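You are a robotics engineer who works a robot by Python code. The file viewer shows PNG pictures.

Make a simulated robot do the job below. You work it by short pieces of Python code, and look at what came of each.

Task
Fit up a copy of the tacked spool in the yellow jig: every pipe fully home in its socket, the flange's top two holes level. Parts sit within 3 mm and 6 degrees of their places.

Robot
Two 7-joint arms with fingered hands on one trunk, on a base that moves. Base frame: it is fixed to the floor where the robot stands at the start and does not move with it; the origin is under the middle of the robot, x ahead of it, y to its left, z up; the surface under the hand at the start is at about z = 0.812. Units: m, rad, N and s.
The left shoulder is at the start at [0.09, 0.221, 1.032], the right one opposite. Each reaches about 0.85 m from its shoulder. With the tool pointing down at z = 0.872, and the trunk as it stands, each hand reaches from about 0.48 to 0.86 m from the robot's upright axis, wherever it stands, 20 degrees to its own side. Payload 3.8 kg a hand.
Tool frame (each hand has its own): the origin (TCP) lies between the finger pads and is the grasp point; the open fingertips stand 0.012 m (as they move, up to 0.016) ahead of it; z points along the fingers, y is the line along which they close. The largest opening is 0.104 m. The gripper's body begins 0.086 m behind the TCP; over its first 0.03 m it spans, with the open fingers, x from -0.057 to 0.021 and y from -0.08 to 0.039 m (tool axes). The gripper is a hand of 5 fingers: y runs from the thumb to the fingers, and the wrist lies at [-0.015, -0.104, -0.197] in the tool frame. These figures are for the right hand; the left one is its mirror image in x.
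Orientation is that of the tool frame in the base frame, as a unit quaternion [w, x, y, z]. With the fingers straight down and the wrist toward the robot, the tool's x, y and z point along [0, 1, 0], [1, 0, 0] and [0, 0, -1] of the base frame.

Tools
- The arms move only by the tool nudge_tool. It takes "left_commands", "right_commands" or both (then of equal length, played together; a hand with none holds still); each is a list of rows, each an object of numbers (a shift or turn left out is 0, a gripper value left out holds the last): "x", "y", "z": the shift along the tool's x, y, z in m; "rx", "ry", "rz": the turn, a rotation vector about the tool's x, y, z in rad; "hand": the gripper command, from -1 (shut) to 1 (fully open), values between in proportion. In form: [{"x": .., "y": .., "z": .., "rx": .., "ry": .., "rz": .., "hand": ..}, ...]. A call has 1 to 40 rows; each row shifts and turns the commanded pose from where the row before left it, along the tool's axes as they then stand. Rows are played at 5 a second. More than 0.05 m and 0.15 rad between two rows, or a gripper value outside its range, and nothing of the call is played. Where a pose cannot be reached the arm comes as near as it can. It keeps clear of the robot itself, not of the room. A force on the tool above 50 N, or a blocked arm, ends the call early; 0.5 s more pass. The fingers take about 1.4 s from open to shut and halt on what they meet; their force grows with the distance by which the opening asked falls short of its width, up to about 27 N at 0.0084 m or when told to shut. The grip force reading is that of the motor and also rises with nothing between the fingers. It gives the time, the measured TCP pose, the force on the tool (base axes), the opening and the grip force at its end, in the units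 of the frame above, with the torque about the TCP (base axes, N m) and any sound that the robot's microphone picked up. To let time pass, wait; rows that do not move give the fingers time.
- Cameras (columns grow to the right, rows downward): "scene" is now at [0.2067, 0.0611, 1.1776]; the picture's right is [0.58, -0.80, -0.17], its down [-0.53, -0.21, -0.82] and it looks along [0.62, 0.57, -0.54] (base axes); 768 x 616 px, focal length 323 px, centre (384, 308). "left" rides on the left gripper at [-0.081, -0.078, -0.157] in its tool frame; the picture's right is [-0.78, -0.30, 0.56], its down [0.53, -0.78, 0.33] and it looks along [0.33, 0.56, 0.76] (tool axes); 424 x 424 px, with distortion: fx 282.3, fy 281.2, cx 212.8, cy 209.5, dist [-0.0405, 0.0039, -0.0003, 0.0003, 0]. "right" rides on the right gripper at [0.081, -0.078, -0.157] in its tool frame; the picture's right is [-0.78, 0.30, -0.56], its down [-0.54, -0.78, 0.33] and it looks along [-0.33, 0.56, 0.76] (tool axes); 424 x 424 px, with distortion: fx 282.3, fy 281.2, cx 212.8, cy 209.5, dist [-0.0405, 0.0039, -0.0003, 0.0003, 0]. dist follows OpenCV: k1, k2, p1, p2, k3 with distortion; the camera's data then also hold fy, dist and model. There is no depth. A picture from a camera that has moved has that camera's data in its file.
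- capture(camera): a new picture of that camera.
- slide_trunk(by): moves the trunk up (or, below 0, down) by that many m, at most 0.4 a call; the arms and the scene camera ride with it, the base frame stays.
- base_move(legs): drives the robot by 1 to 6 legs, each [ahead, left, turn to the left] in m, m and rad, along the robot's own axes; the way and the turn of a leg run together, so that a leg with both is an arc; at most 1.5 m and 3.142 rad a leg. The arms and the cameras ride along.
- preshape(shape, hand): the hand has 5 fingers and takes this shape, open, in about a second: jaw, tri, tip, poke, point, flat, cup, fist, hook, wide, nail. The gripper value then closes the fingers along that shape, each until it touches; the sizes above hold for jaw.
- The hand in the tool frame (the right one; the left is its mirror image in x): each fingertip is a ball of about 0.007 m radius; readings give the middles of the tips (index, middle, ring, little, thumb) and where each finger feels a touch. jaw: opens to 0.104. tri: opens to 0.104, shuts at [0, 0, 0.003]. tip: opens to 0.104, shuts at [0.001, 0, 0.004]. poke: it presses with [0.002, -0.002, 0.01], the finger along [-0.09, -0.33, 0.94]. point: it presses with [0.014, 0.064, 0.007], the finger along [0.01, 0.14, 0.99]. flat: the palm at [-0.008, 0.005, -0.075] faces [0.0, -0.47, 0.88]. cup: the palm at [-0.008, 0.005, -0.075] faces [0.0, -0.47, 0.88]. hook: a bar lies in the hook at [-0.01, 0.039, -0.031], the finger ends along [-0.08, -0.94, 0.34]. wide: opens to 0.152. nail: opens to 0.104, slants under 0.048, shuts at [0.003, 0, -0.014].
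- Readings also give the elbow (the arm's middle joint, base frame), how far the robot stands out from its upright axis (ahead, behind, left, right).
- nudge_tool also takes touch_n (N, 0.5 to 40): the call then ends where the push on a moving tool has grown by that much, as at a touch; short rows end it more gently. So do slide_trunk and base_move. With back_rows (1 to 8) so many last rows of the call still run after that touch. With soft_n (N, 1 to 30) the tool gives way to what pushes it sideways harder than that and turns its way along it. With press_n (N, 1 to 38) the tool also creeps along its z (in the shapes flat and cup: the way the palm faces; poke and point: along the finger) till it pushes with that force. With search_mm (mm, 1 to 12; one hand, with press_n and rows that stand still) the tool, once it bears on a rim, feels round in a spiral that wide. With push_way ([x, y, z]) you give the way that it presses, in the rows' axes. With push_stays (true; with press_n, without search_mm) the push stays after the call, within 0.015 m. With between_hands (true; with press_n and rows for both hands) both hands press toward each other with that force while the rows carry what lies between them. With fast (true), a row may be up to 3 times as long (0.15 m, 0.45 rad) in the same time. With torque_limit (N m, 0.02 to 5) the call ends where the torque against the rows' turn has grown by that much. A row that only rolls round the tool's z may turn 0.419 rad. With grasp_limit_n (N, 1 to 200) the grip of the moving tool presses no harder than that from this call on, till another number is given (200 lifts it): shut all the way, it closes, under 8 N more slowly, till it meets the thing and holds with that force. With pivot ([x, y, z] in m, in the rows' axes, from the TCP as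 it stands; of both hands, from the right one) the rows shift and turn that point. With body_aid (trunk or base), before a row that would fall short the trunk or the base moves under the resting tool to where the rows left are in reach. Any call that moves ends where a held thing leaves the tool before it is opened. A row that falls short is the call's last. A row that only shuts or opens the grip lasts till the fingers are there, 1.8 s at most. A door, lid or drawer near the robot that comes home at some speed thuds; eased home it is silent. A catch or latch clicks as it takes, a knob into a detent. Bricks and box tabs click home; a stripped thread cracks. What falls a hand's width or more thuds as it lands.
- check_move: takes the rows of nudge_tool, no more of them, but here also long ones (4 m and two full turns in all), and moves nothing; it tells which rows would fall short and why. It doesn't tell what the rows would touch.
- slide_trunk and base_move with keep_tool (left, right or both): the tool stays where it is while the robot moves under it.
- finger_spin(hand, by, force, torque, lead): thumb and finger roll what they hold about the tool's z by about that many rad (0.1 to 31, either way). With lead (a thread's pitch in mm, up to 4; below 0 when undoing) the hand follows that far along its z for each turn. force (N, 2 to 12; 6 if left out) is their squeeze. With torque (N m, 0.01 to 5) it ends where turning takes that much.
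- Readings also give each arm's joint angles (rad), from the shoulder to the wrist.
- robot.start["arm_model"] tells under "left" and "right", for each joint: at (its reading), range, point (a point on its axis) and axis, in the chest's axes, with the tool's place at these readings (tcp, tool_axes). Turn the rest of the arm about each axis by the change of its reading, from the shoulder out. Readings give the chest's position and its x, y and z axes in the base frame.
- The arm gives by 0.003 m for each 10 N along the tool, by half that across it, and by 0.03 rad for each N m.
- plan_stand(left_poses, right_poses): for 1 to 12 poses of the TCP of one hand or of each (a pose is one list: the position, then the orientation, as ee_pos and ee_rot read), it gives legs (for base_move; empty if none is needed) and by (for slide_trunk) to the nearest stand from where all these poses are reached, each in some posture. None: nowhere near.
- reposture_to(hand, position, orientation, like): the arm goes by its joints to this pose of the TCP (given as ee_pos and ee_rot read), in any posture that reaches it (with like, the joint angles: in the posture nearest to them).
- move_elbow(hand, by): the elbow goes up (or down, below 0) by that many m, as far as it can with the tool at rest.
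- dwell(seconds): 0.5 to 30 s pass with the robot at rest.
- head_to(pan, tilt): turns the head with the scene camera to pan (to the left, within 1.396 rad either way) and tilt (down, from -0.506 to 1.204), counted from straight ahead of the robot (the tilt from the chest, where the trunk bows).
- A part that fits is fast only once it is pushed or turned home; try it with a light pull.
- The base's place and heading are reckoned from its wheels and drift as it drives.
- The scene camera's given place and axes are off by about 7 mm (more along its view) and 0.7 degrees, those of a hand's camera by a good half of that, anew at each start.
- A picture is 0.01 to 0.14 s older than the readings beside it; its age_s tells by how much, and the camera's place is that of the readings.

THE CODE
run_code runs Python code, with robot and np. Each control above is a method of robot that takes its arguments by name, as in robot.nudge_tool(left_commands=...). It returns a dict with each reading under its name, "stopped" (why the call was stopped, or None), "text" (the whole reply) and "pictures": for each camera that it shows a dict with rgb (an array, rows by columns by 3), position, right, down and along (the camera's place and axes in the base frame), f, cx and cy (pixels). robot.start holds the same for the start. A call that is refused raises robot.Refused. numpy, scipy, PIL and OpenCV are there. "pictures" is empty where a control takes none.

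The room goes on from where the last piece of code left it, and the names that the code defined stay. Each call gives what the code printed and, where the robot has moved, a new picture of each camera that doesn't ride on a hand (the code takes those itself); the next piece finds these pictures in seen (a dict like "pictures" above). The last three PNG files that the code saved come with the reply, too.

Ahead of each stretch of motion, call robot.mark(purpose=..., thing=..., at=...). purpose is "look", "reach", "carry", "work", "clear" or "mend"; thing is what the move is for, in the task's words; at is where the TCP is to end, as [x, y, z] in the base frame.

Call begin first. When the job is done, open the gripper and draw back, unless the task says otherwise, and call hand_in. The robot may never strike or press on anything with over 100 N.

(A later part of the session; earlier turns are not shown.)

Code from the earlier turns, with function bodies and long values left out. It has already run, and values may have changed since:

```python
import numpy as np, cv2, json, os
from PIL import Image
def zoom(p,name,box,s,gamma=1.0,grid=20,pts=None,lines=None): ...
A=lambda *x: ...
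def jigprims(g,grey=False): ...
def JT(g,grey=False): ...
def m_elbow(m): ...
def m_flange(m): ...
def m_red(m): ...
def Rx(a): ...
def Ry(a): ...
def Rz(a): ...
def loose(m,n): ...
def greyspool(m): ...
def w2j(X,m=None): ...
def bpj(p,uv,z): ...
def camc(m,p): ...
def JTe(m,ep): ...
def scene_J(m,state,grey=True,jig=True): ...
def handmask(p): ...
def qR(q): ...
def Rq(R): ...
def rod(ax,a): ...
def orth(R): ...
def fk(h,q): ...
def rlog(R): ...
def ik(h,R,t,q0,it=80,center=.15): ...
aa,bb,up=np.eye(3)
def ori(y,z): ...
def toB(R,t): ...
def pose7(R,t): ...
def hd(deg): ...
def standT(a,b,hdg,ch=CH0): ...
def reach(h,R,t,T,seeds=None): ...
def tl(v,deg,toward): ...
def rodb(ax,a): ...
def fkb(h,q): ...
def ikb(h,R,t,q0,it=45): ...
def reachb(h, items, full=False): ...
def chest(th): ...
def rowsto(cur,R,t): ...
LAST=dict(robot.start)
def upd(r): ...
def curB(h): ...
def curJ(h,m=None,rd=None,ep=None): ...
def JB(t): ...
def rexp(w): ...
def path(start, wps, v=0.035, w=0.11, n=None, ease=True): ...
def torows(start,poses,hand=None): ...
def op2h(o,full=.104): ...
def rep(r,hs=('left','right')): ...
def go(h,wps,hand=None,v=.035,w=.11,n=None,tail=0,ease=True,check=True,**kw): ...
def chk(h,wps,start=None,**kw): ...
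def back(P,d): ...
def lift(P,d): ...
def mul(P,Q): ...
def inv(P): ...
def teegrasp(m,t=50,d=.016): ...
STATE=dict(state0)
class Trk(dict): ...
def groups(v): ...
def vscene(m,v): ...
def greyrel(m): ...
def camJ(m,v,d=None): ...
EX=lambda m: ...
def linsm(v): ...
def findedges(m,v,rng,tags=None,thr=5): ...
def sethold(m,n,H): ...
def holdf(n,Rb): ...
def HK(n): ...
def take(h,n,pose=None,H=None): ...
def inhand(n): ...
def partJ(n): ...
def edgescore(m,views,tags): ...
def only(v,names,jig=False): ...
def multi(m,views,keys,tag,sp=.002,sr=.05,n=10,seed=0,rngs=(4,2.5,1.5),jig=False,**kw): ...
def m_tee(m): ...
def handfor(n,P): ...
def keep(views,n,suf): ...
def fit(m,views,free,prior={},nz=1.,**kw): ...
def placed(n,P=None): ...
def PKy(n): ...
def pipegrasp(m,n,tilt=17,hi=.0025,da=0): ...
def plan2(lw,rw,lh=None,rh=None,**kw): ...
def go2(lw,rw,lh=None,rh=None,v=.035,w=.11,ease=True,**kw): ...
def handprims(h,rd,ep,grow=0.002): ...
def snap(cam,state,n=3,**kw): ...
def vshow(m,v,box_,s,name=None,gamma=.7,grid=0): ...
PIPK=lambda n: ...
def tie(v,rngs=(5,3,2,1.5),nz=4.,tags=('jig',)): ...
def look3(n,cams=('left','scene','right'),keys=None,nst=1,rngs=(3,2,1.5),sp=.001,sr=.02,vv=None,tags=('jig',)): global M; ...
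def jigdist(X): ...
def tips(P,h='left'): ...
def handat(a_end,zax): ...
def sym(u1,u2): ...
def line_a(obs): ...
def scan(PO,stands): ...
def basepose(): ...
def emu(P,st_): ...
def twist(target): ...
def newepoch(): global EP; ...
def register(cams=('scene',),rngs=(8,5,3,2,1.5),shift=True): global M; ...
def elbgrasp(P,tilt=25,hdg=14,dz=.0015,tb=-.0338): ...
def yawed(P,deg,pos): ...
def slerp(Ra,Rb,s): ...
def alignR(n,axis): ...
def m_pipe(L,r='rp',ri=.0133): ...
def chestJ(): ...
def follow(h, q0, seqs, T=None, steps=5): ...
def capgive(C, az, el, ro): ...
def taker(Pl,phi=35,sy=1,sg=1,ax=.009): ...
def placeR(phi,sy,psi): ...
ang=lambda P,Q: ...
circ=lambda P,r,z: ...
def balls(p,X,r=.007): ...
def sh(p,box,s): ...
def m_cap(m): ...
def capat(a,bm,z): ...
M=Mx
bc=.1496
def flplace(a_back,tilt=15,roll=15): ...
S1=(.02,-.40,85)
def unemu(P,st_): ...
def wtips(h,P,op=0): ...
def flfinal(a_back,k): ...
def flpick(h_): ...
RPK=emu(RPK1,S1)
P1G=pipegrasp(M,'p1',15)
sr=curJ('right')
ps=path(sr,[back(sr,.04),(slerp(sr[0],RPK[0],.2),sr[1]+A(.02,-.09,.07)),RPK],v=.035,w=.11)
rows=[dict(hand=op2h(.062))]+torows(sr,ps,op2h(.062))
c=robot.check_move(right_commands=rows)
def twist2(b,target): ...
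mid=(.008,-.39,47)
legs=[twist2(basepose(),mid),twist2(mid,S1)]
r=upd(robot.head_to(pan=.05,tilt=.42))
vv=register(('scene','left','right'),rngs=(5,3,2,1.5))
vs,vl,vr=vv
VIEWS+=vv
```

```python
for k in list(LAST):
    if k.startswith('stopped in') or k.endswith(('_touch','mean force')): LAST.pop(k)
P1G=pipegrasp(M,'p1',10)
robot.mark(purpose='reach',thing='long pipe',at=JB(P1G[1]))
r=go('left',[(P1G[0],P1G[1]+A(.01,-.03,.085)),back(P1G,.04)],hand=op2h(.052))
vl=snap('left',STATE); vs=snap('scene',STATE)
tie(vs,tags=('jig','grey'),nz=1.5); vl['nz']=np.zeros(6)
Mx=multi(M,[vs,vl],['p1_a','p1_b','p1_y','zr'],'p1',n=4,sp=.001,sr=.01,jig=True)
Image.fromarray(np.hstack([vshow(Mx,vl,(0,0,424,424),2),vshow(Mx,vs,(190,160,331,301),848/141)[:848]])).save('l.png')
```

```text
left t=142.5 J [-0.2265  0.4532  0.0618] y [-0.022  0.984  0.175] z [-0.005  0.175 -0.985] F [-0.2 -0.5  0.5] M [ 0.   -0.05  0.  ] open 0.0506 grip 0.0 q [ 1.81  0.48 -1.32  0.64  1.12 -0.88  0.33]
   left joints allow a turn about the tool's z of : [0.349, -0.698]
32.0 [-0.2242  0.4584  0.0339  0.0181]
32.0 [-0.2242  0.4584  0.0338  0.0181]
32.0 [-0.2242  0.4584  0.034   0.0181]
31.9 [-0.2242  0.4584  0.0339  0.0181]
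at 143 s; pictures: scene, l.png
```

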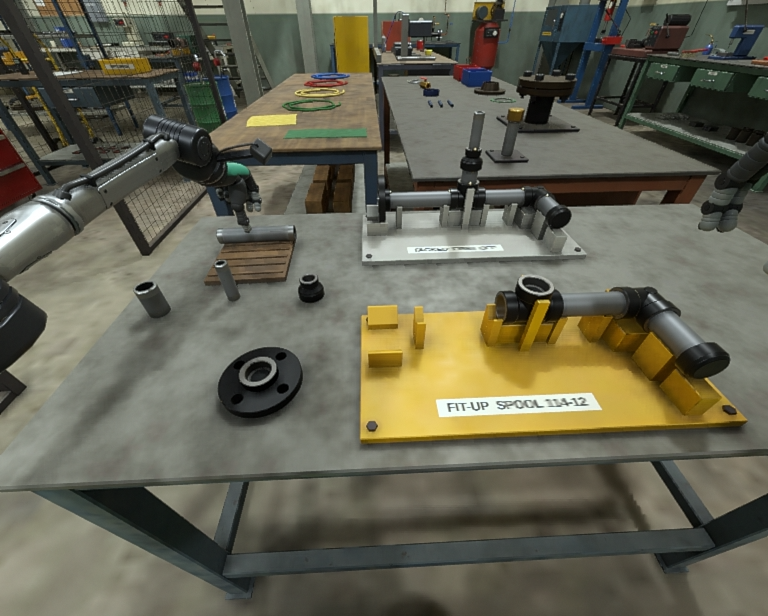

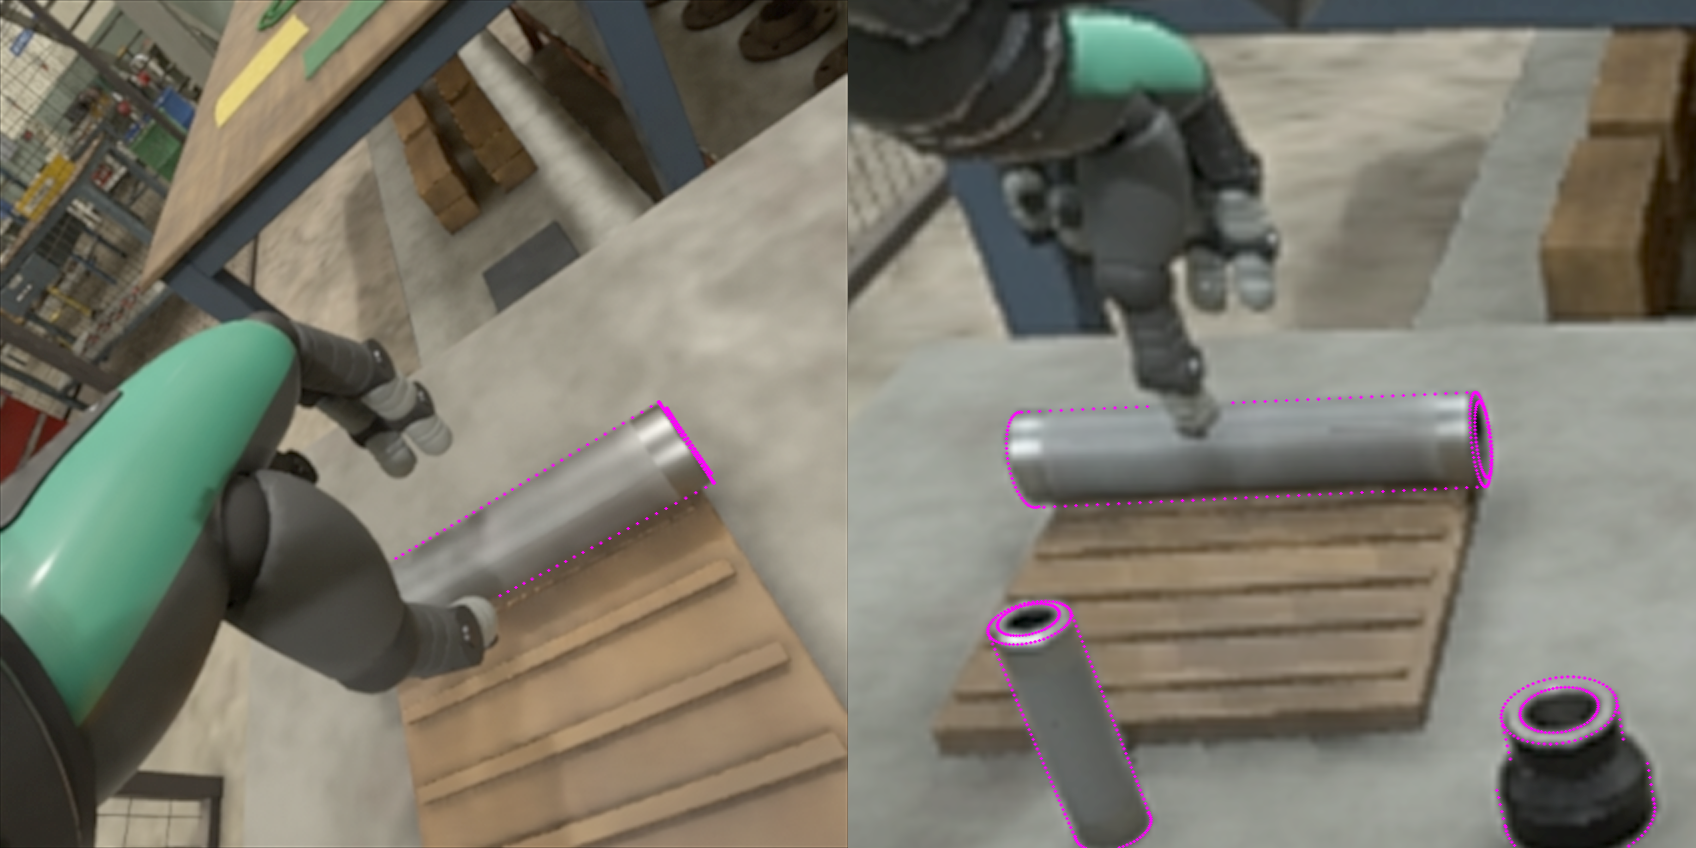

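```python
for k in('p1_a','p1_b','p1_y','zr'): M[k]=Mx[k]
P1G=pipegrasp(M,'p1',10,hi=.0012)
robot.mark(purpose='reach',thing='long pipe',at=JB(P1G[1]))
s=curJ('left'); rows=torows(s,path(s,[P1G],v=.012),op2h(.052))+[dict(hand=-1.),dict(x=0.)]
r=upd(robot.nudge_tool(left_commands=rows)); rep(r,('left',)); print(LAST['left_fingertips'])
take('left','p1'); print(inhand('p1'))
vl=snap('left',STATE); vshow(M,vl,(130,130,400,340),4,'l.png')
```

```text
left t=145.5 J [-0.2231  0.4572  0.0239] y [-0.033  0.984  0.176] z [-0.007  0.176 -0.984] F [ 0.6 -0.1  0.2] M [ 0.02 -0.01 -0.04] open 0.0282 grip 27.1 q [ 1.75  0.45 -1.32  0.59  1.1  -0.81  0.34]
   left_mean force : [-0.03, 0.33, 0.3]
   left_touch : [[-0.0094, 0.0192, 0.0039], [0.0091, 0.0188, 0.0034], None, None, [0.0007, -0.0124, 0.0024]]
   right_mean force : [-0.13, -0.34, 0.06]
   left joints allow a turn about the tool's z of : [0.175, -0.524]
[[-0.0089, 0.0229, 0.0039], [0.0085, 0.0224, 0.0038], [0.0248, -0.0069, -0.0584], [0.0359, -0.0075, -0.0651], [-0.0005, -0.0183, 0.0016]]
(array([[-0.0011, -0.0003, -1.    ],
       [-0.1763,  0.9843, -0.0001],
       [ 0.9843,  0.1763, -0.0012]]), array([0.001 , 0.0002, 0.0059]))
at 146 s; pictures: scene, l.png
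```

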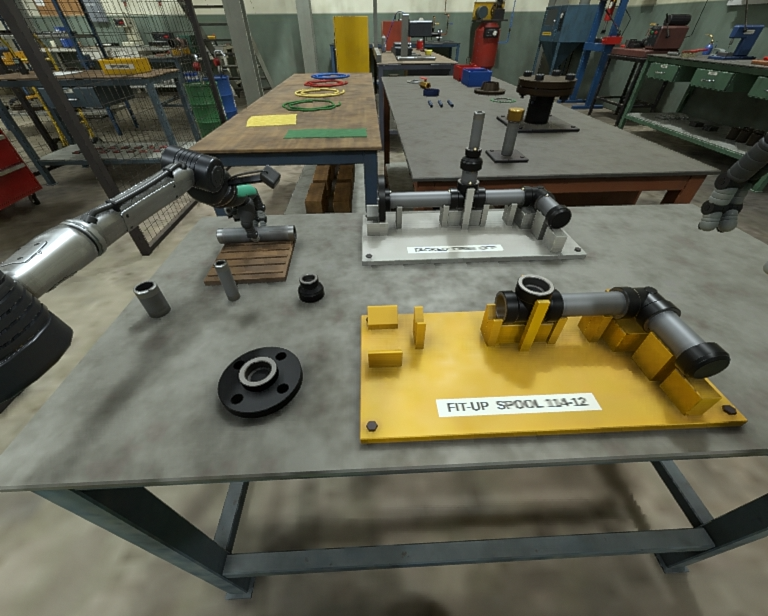

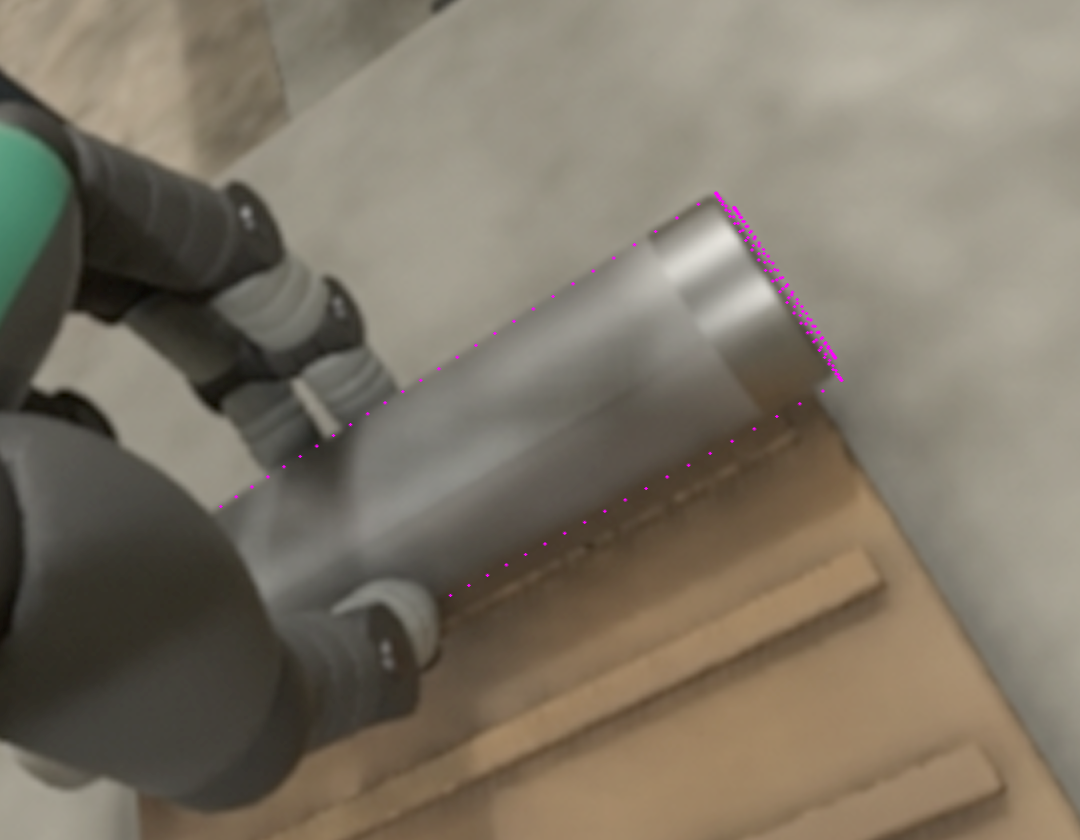

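```python
vs=snap('scene',STATE,n=8); tie(vs,tags=('jig','grey'),nz=1.5); vl=snap('left',STATE,n=8); vl['nz']=np.zeros(6)
Mx=multi(M,[vl],PIPK('p1'),'p1',n=5,sp=.0015,sr=.01,jig=True)
Mx=multi(M,[vl,vs],PIPK('p1'),'p1',n=5,sp=.0015,sr=.01,jig=True)
ps_=camJ(M,vs); TL=tips(curJ('left'),'left')[[0,1,4]]
r=robot.capture(camera='left'); print({k:r[k] for k in r if 'touch' in k or 'fingertips' in k})
Image.fromarray(np.hstack([zoom(ps_,None,(210,195,300,255),12,gamma=.7,grid=0,lines=balls(ps_,TL)),zoom(camJ(M,vl),None,(165,205,265,325),6,gamma=.7,grid=0,lines=balls(camJ(M,vl),TL))])).save('l.png')
```

```text
9.5 [ 0.0011  0.0007  0.0061  0.0226 -0.0165]
9.5 [ 0.0011  0.0009  0.0066  0.0207 -0.0169]
8.1 [ 0.0013  0.0012  0.0071 -0.0027 -0.0013]
7.6 [ 0.0015  0.0008  0.0063 -0.0023 -0.0021]
32.1 [ 0.0014  0.001   0.0064 -0.0347  0.0211]
31.3 [ 0.0014  0.0012  0.0067 -0.0326  0.0201]
31.1 [ 0.0013  0.001   0.0064 -0.0341  0.0209]
27.7 [ 0.      0.0005  0.0057 -0.0043  0.0016]
{}
at 146 s; pictures: l.png
```

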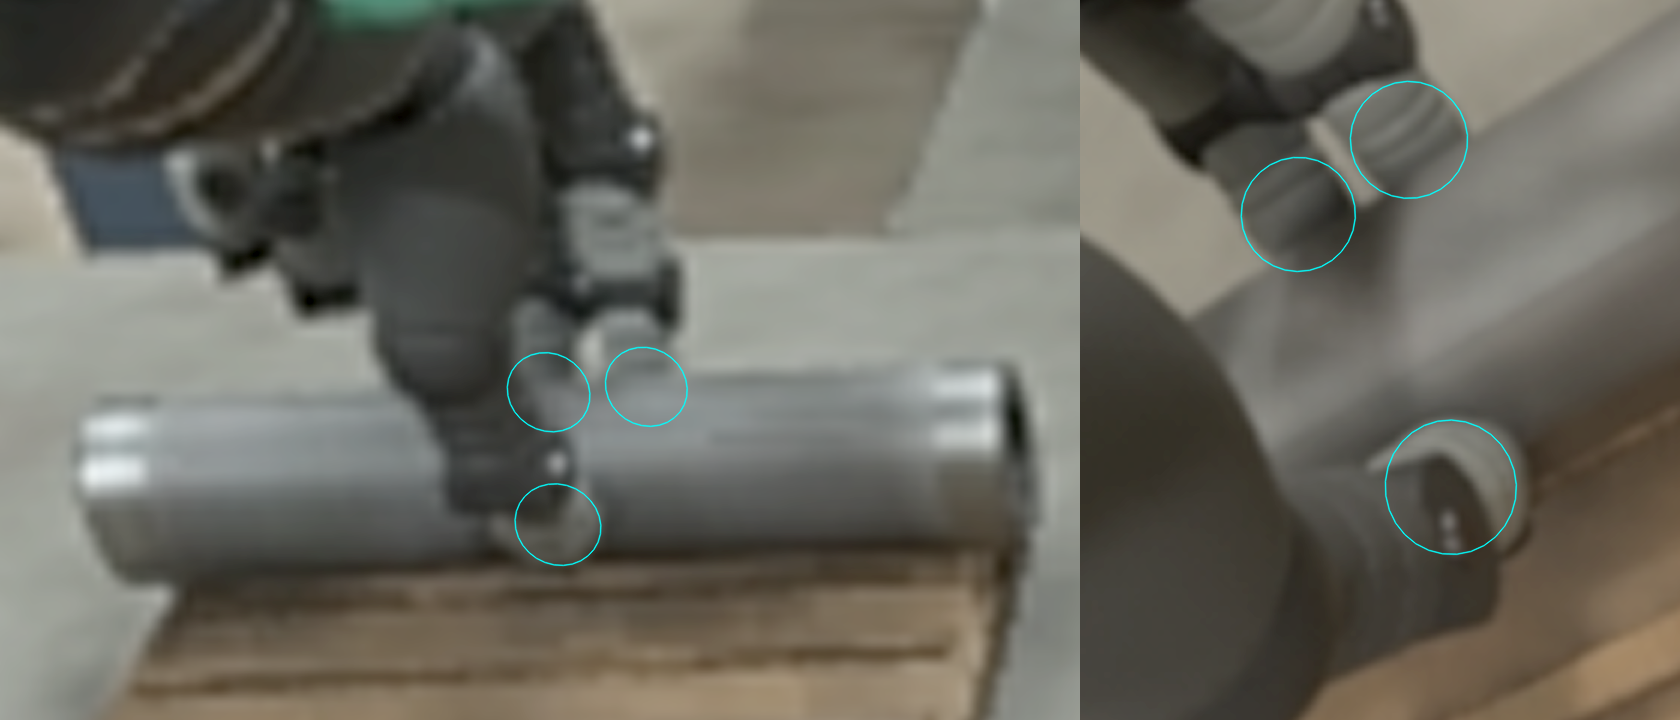

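```python
M['p1_hx'],M['p1_hy'],M['p1_hz']=.0012,.001,.0064
Rp=Rz(-M['p1_y'])@partJ('p1')[0]; Rp=rexp(np.cross(Rp[:,2],aa))@Rp; Rp=Rx(np.radians(-5))@Rp
def p1at(ar,z=.06,b=bc): return handfor('p1',(Rp,A(ar-.0803,b,z)))
s=curJ('left'); Pp=p1at(.188,.08); print(Pp)
robot.mark(purpose='carry',thing='long pipe',at=JB(p1at(.19)[1]))
r=go('left',[lift(s,.035),(slerp(s[0],Pp[0],.3),A(-.15,.38,.115)),(Pp[0],A(.08,.175,.125)),Pp],v=.033)
vv=look3('p1',cams=('left','scene'),keys=PIPK('p1'),nst=3); vl,vs=vv
Image.fromarray(np.hstack([vshow(M,vl,(100,60,424,384),2.5),vshow(M,vs,(350,200,590,380),4.5)])).save('l.png')
```

```text
(array([[-1.    , -0.0001, -0.0012],
       [-0.0002,  0.996 ,  0.0898],
       [ 0.0012,  0.0898, -0.996 ]]), array([0.1089, 0.148 , 0.0863]))
left t=149.6 J [0.1094 0.1494 0.0899] y [0.    0.996 0.085] z [ 0.002  0.085 -0.996] F [ 0.5  0.  -3.8] M [-0.02 -0.02  0.02] open 0.0258 grip 26.6 q [ 1.94  0.31 -1.48  1.79  0.94 -1.64  1.52]
   left_touch : [[-0.0095, 0.0189, 0.0037], [0.0085, 0.0185, 0.004], None, None, [0.0001, -0.0125, 0.0037]]
   left joints allow a turn about the tool's z of : [2.967, -1.92]
41.4 [ 0.0031  0.0012  0.0097 -0.0147 -0.0033]
41.4 [ 0.003   0.0013  0.0097 -0.015  -0.0026]
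31.9 [ 0.0001  0.0011  0.0095 -0.0126 -0.0047]
p1 at [0.1064 0.1515 0.0804] axes x [ 0.0185 -0.0915 -0.9956] z [0.9998 0.0015 0.0185]
   view shift (J, mm) left [-0.9  0.1 -0.5] [-0.1 -2.7 -1. ]
   view shift (J, mm) scene [-0.2 -0.1  0.2] [-0.1 -0.3  0.6]
at 150 s; pictures: scene, l.png
```

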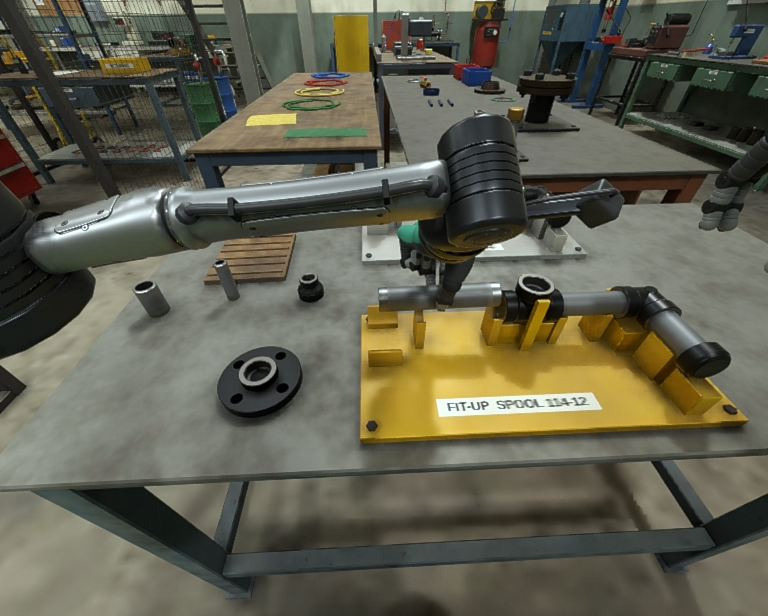

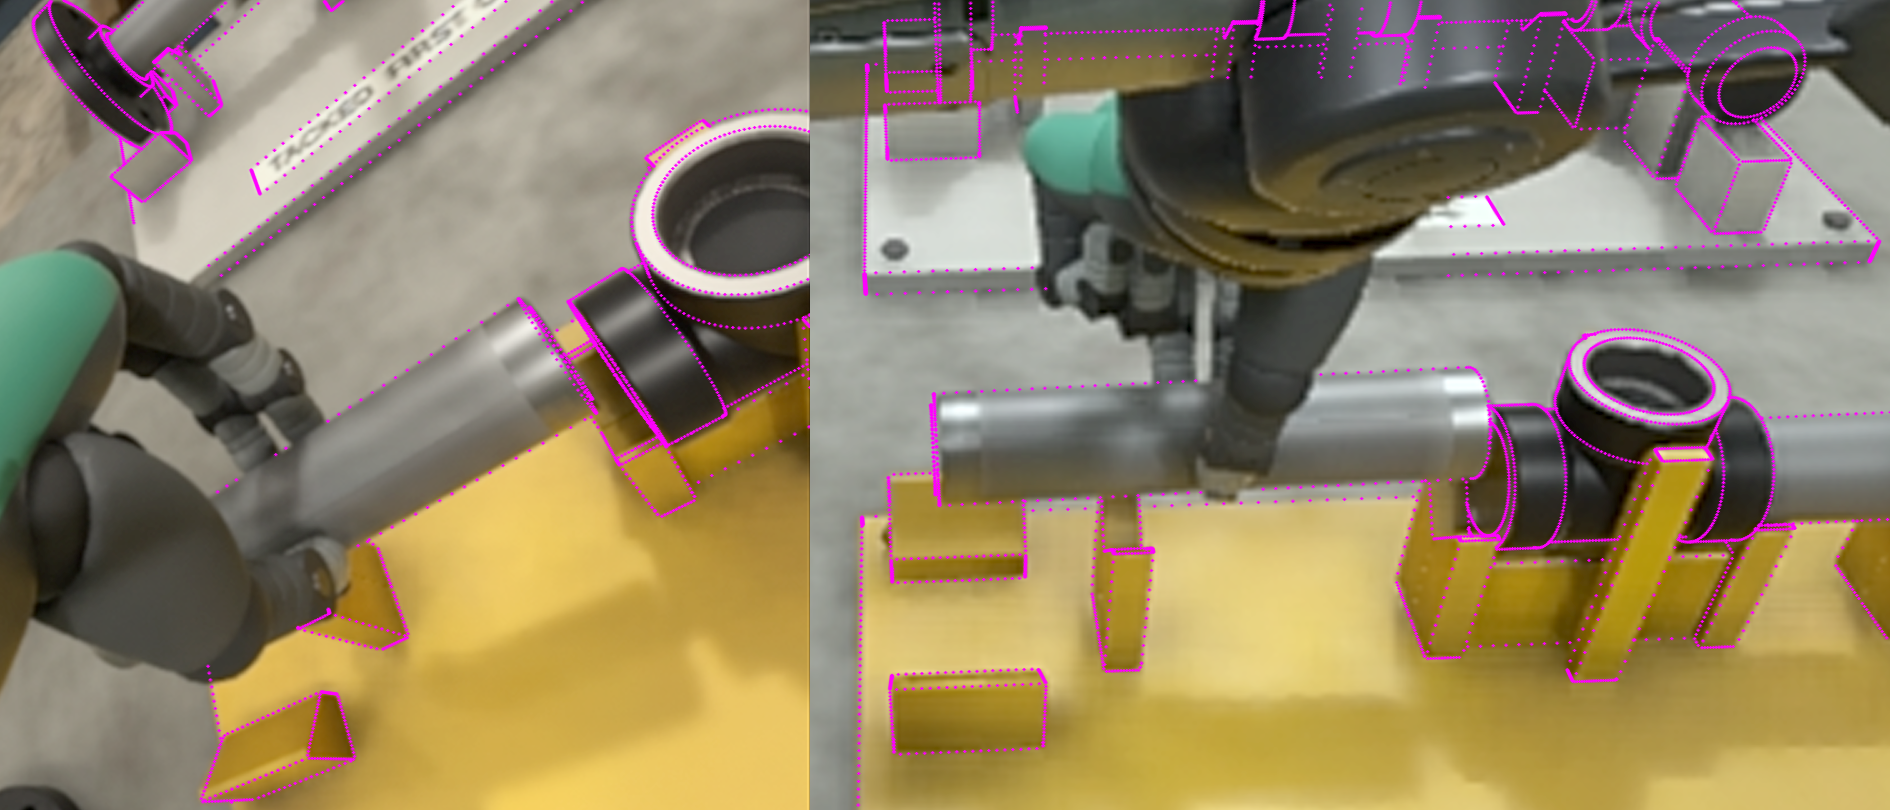

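```python
vr=snap('right',STATE); tie(vr)
M=multi(M,[vl,vs,vr],PKy('tee'),'tee',n=2,sp=.0005,sr=.01,jig=True); T_=partJ('tee'); print('tee',T_[1],T_[0][:,0],T_[0][:,2],'mouth',T_[1]-M['lf']*T_[0][:,0])
M['p1_hz']=.0085; M['p1_hy']=.0018; M['p1_hx']=.0025; M['p1_hry']*=.7
Rp=alignR('p1',aa)
r=go('left',[p1at(.1905,.066,.150),p1at(.191,.057,.150)],v=.004,touch_n=3,ease=False)
vv=look3('p1',cams=('left','scene'),keys=PIPK('p1'),nst=3); vl,vs=vv
Image.fromarray(np.hstack([vshow(M,vl,(160,60,424,324),3),vshow(M,vs,(360,240,580,372),6)])).save('l.png')
```

```text
199.5 [ 0.2339  0.1497  0.0597 -0.0076  0.0049  0.0114]
198.6 [ 0.2339  0.1497  0.0597 -0.0081  0.0048  0.0107]
tee [0.2339 0.1497 0.0597] [ 1.      0.003  -0.0035] [0.0035 0.0045 1.    ] mouth [0.1953 0.1496 0.0598]
STOPPED stopped in row 7 (left hand): the force on the tool changed by as much as was asked; the commanded pose now lies on the row's line, as far along as the tool got
left t=151.6 J [0.1117 0.1472 0.0699] y [-0.001  0.996  0.087] z [-0.006  0.087 -0.996] F [ 0.1 -1.9 -2.7] M [-0.03  0.02  0.03] open 0.0258 grip 26.9 q [ 1.91  0.3  -1.51  1.79  0.9  -1.64  1.53]
   left_touch : [[-0.0092, 0.0175, 0.0047], [0.0088, 0.0179, 0.0037], None, None, [0.0003, -0.0137, 0.0032]]
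   left joints allow a turn about the tool's z of : [2.967, -1.92]
   stopped in row 7 (left hand) : the force on the tool changed by as much as was asked; the commanded pose now lies on the row's line, as far along as the tool got
33.7 [ 0.0014  0.0015  0.0091 -0.0083 -0.0065]
33.6 [ 0.0014  0.0015  0.0089 -0.006  -0.0069]
33.2 [ 0.0014  0.0015  0.009  -0.0068 -0.0068]
p1 at [0.1103 0.1494 0.061 ] axes x [ 0.0048 -0.0901 -0.9959] z [1.     0.0072 0.0042]
   view shift (J, mm) left [-0.6  0.8  0.1] [-0.8 -2.6 -1.2]
   view shift (J, mm) scene [-0.1  0.   0. ] [-0.1 -0.3  0.6]
at 152 s; pictures: scene
```

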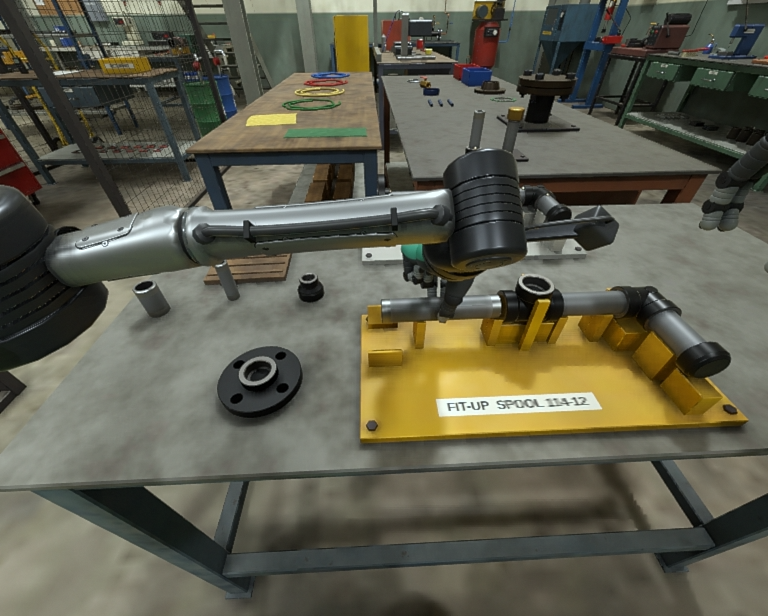

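```python
s=curJ('left'); R_=Rz(-.004)@s[0]
robot.mark(purpose='work',thing='long pipe',at=JB(s[1]+A(.019,0,-.001)))
r=go('left',[(R_,s[1]+A(.002,-.0009,-.0011)),(R_,s[1]+A(.026,-.0009,-.0011))],v=.002,touch_n=11,ease=False)
vv=look3('p1',cams=('left','scene'),keys=PIPK('p1'),nst=3); vl,vs=vv
M=multi(M,[vl,vs],PKy('tee'),'tee',n=1,jig=True)
print('right end',partJ('p1')[1]+.0803*partJ('p1')[0][:,2])
Image.fromarray(np.hstack([vshow(M,vl,(160,60,424,324),3),vshow(M,vs,(370,240,568,372),6)])).save('l.png')
```

```text
left t=155.0 J [0.1362 0.1472 0.0698] y [-0.001  0.997  0.083] z [-0.011  0.083 -0.996] F [-8.  -3.3  3.3] M [-0.05  0.04  0.1 ] open 0.0258 grip 26.9 q [ 1.91  0.21 -1.5   1.71  0.9  -1.65  1.53]
   left_touch : [[-0.0065, 0.0176, 0.0041], [0.0095, 0.0175, 0.0041], None, None, [0.0024, -0.0143, 0.0039]]
   left joints allow a turn about the tool's z of : [2.793, -1.571]
27.9 [ 0.0012  0.0014  0.0093 -0.0055 -0.0015]
27.8 [ 0.001   0.0015  0.0095  0.0012 -0.0041]
27.1 [ 0.0009  0.0015  0.0094 -0.0064  0.    ]
p1 at [0.1349 0.1494 0.0607] axes x [-0.0036 -0.0936 -0.9956] z [ 1.      0.0027 -0.0039]
   view shift (J, mm) left [-0.9  0.7  0.7] [-3.3 -2.3 -3.8]
   view shift (J, mm) scene [-0.2  0.   0. ] [-0.  -0.3  0.8]
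140.1 [ 0.235   0.1502  0.0595 -0.0033  0.0056  0.0296]
right end [0.2152 0.1496 0.0604]
at 155 s; pictures: scene, l.png
```

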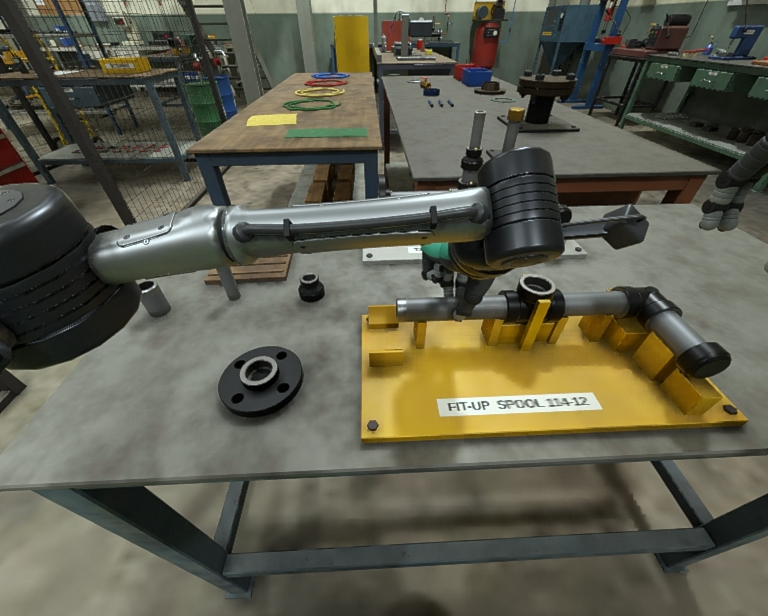

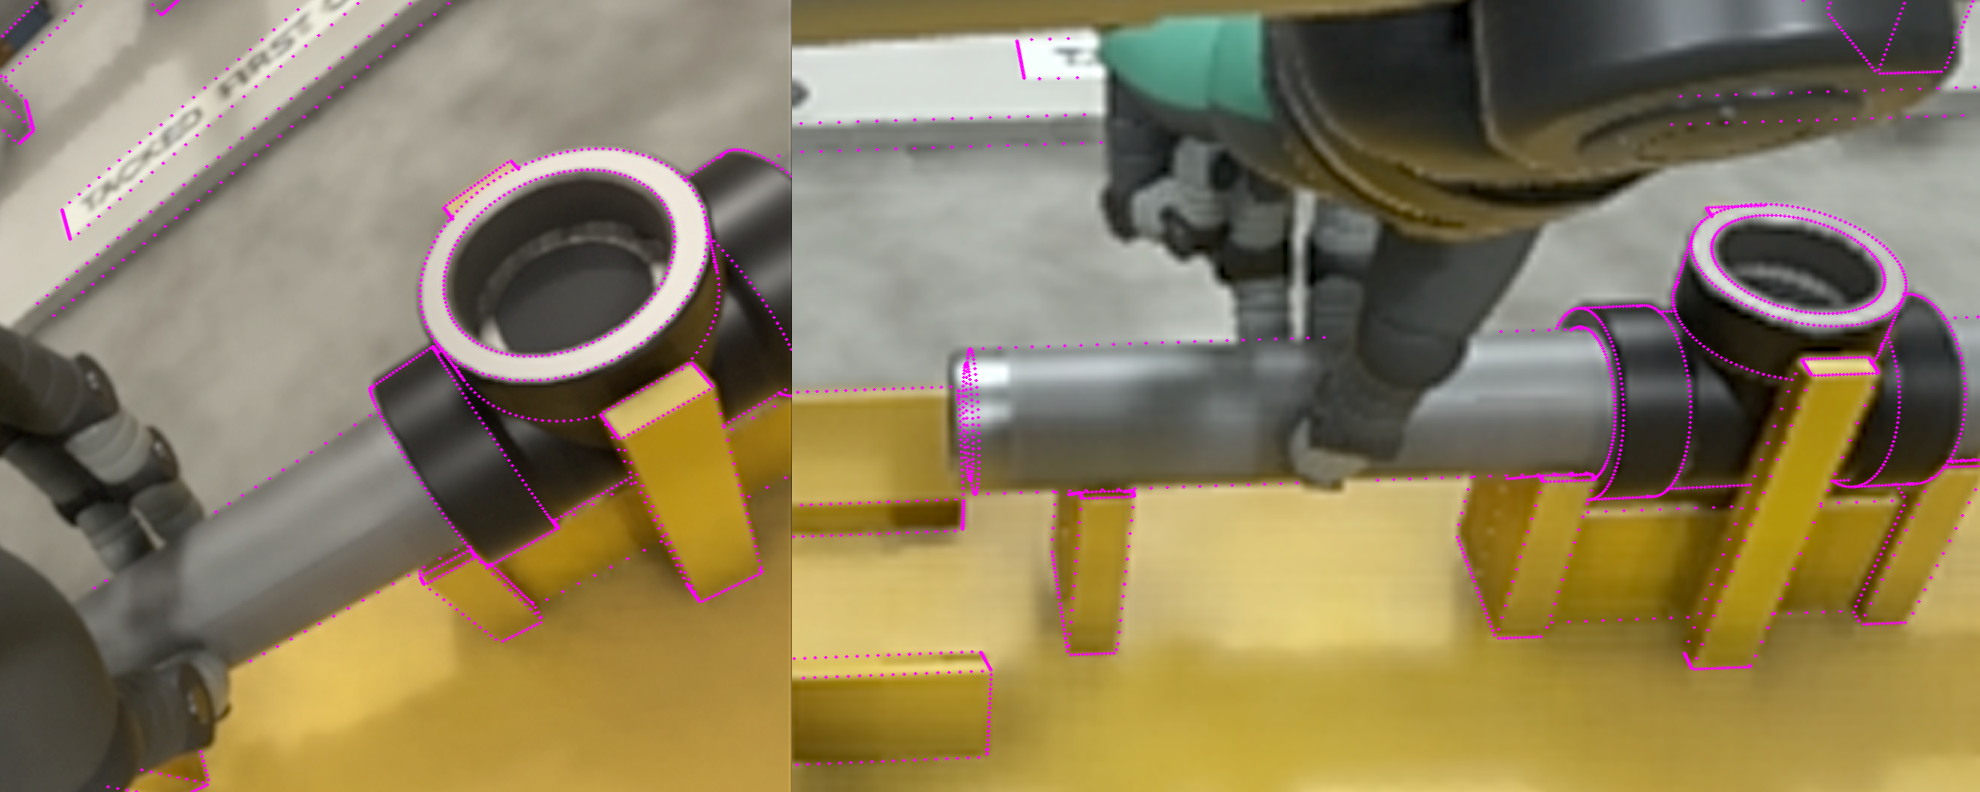

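```python
Pp1=(alignR('p1',aa),A(.1305,bc,.0602)); 
s=curJ('left'); robot.mark(purpose='clear',thing='long pipe',at=JB(s[1]+A(-.008,0,.045)))
rows=[dict(hand=op2h(.052))]+torows(s,path(s,[(s[0],s[1]+A(-.002,0,.022)),(s[0],s[1]+A(-.01,0,.047))],v=.018,ease=False),op2h(.052))
r=upd(robot.nudge_tool(left_commands=rows)); rep(r,('left',)); placed('p1',Pp1)
vl=snap('left',STATE,n=5); vs=snap('scene',STATE,n=5); vr=snap('right',STATE)
for v in(vr,vs,vl): tie(v,tags=('jig',),nz=4. if v['p']['cam']!='scene' else 1.5)
K1=['p1P_hx','p1P_hy','p1P_hz','p1P_hry','p1P_hrz']
M=multi(M,[vl,vs],K1,'p1',n=3,sp=.001,sr=.005,jig=True); M=multi(M,[vl,vs,vr],PKy('tee'),'tee',n=1,jig=True)
M=multi(M,[vs],['flange_a','flange_b','flange_y'],'flange',n=2,sp=.0005,sr=.02,jig=True)
Image.fromarray(np.hstack([vshow(M,vl,(160,100,424,364),3),vshow(M,vs,(370,240,568,372),6)])).save('l.png')
```

```text
left t=158.9 J [0.1296 0.1459 0.114 ] y [0.004 0.997 0.083] z [-0.015  0.083 -0.996] F [ 0.3  0.3 -1.1] M [ 0.01  0.01 -0.01] open 0.0518 grip 0.1 q [ 1.96  0.22 -1.43  1.7   0.96 -1.7   1.47]
   left joints allow a turn about the tool's z of : [2.793, -1.571]
39.4 [ 0.1343  0.1493  0.0608 -0.0027 -0.0005]
39.4 [ 0.1343  0.1493  0.0608 -0.0029 -0.0006]
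39.4 [ 0.1343  0.1493  0.0608 -0.0026 -0.0004]
254.5 [ 0.235   0.1498  0.0599 -0.005   0.0032  0.0151]
143.1 [-0.1341  0.092   1.0178]
143.1 [-0.1341  0.092   1.0178]
at 159 s; pictures: scene, l.png
```

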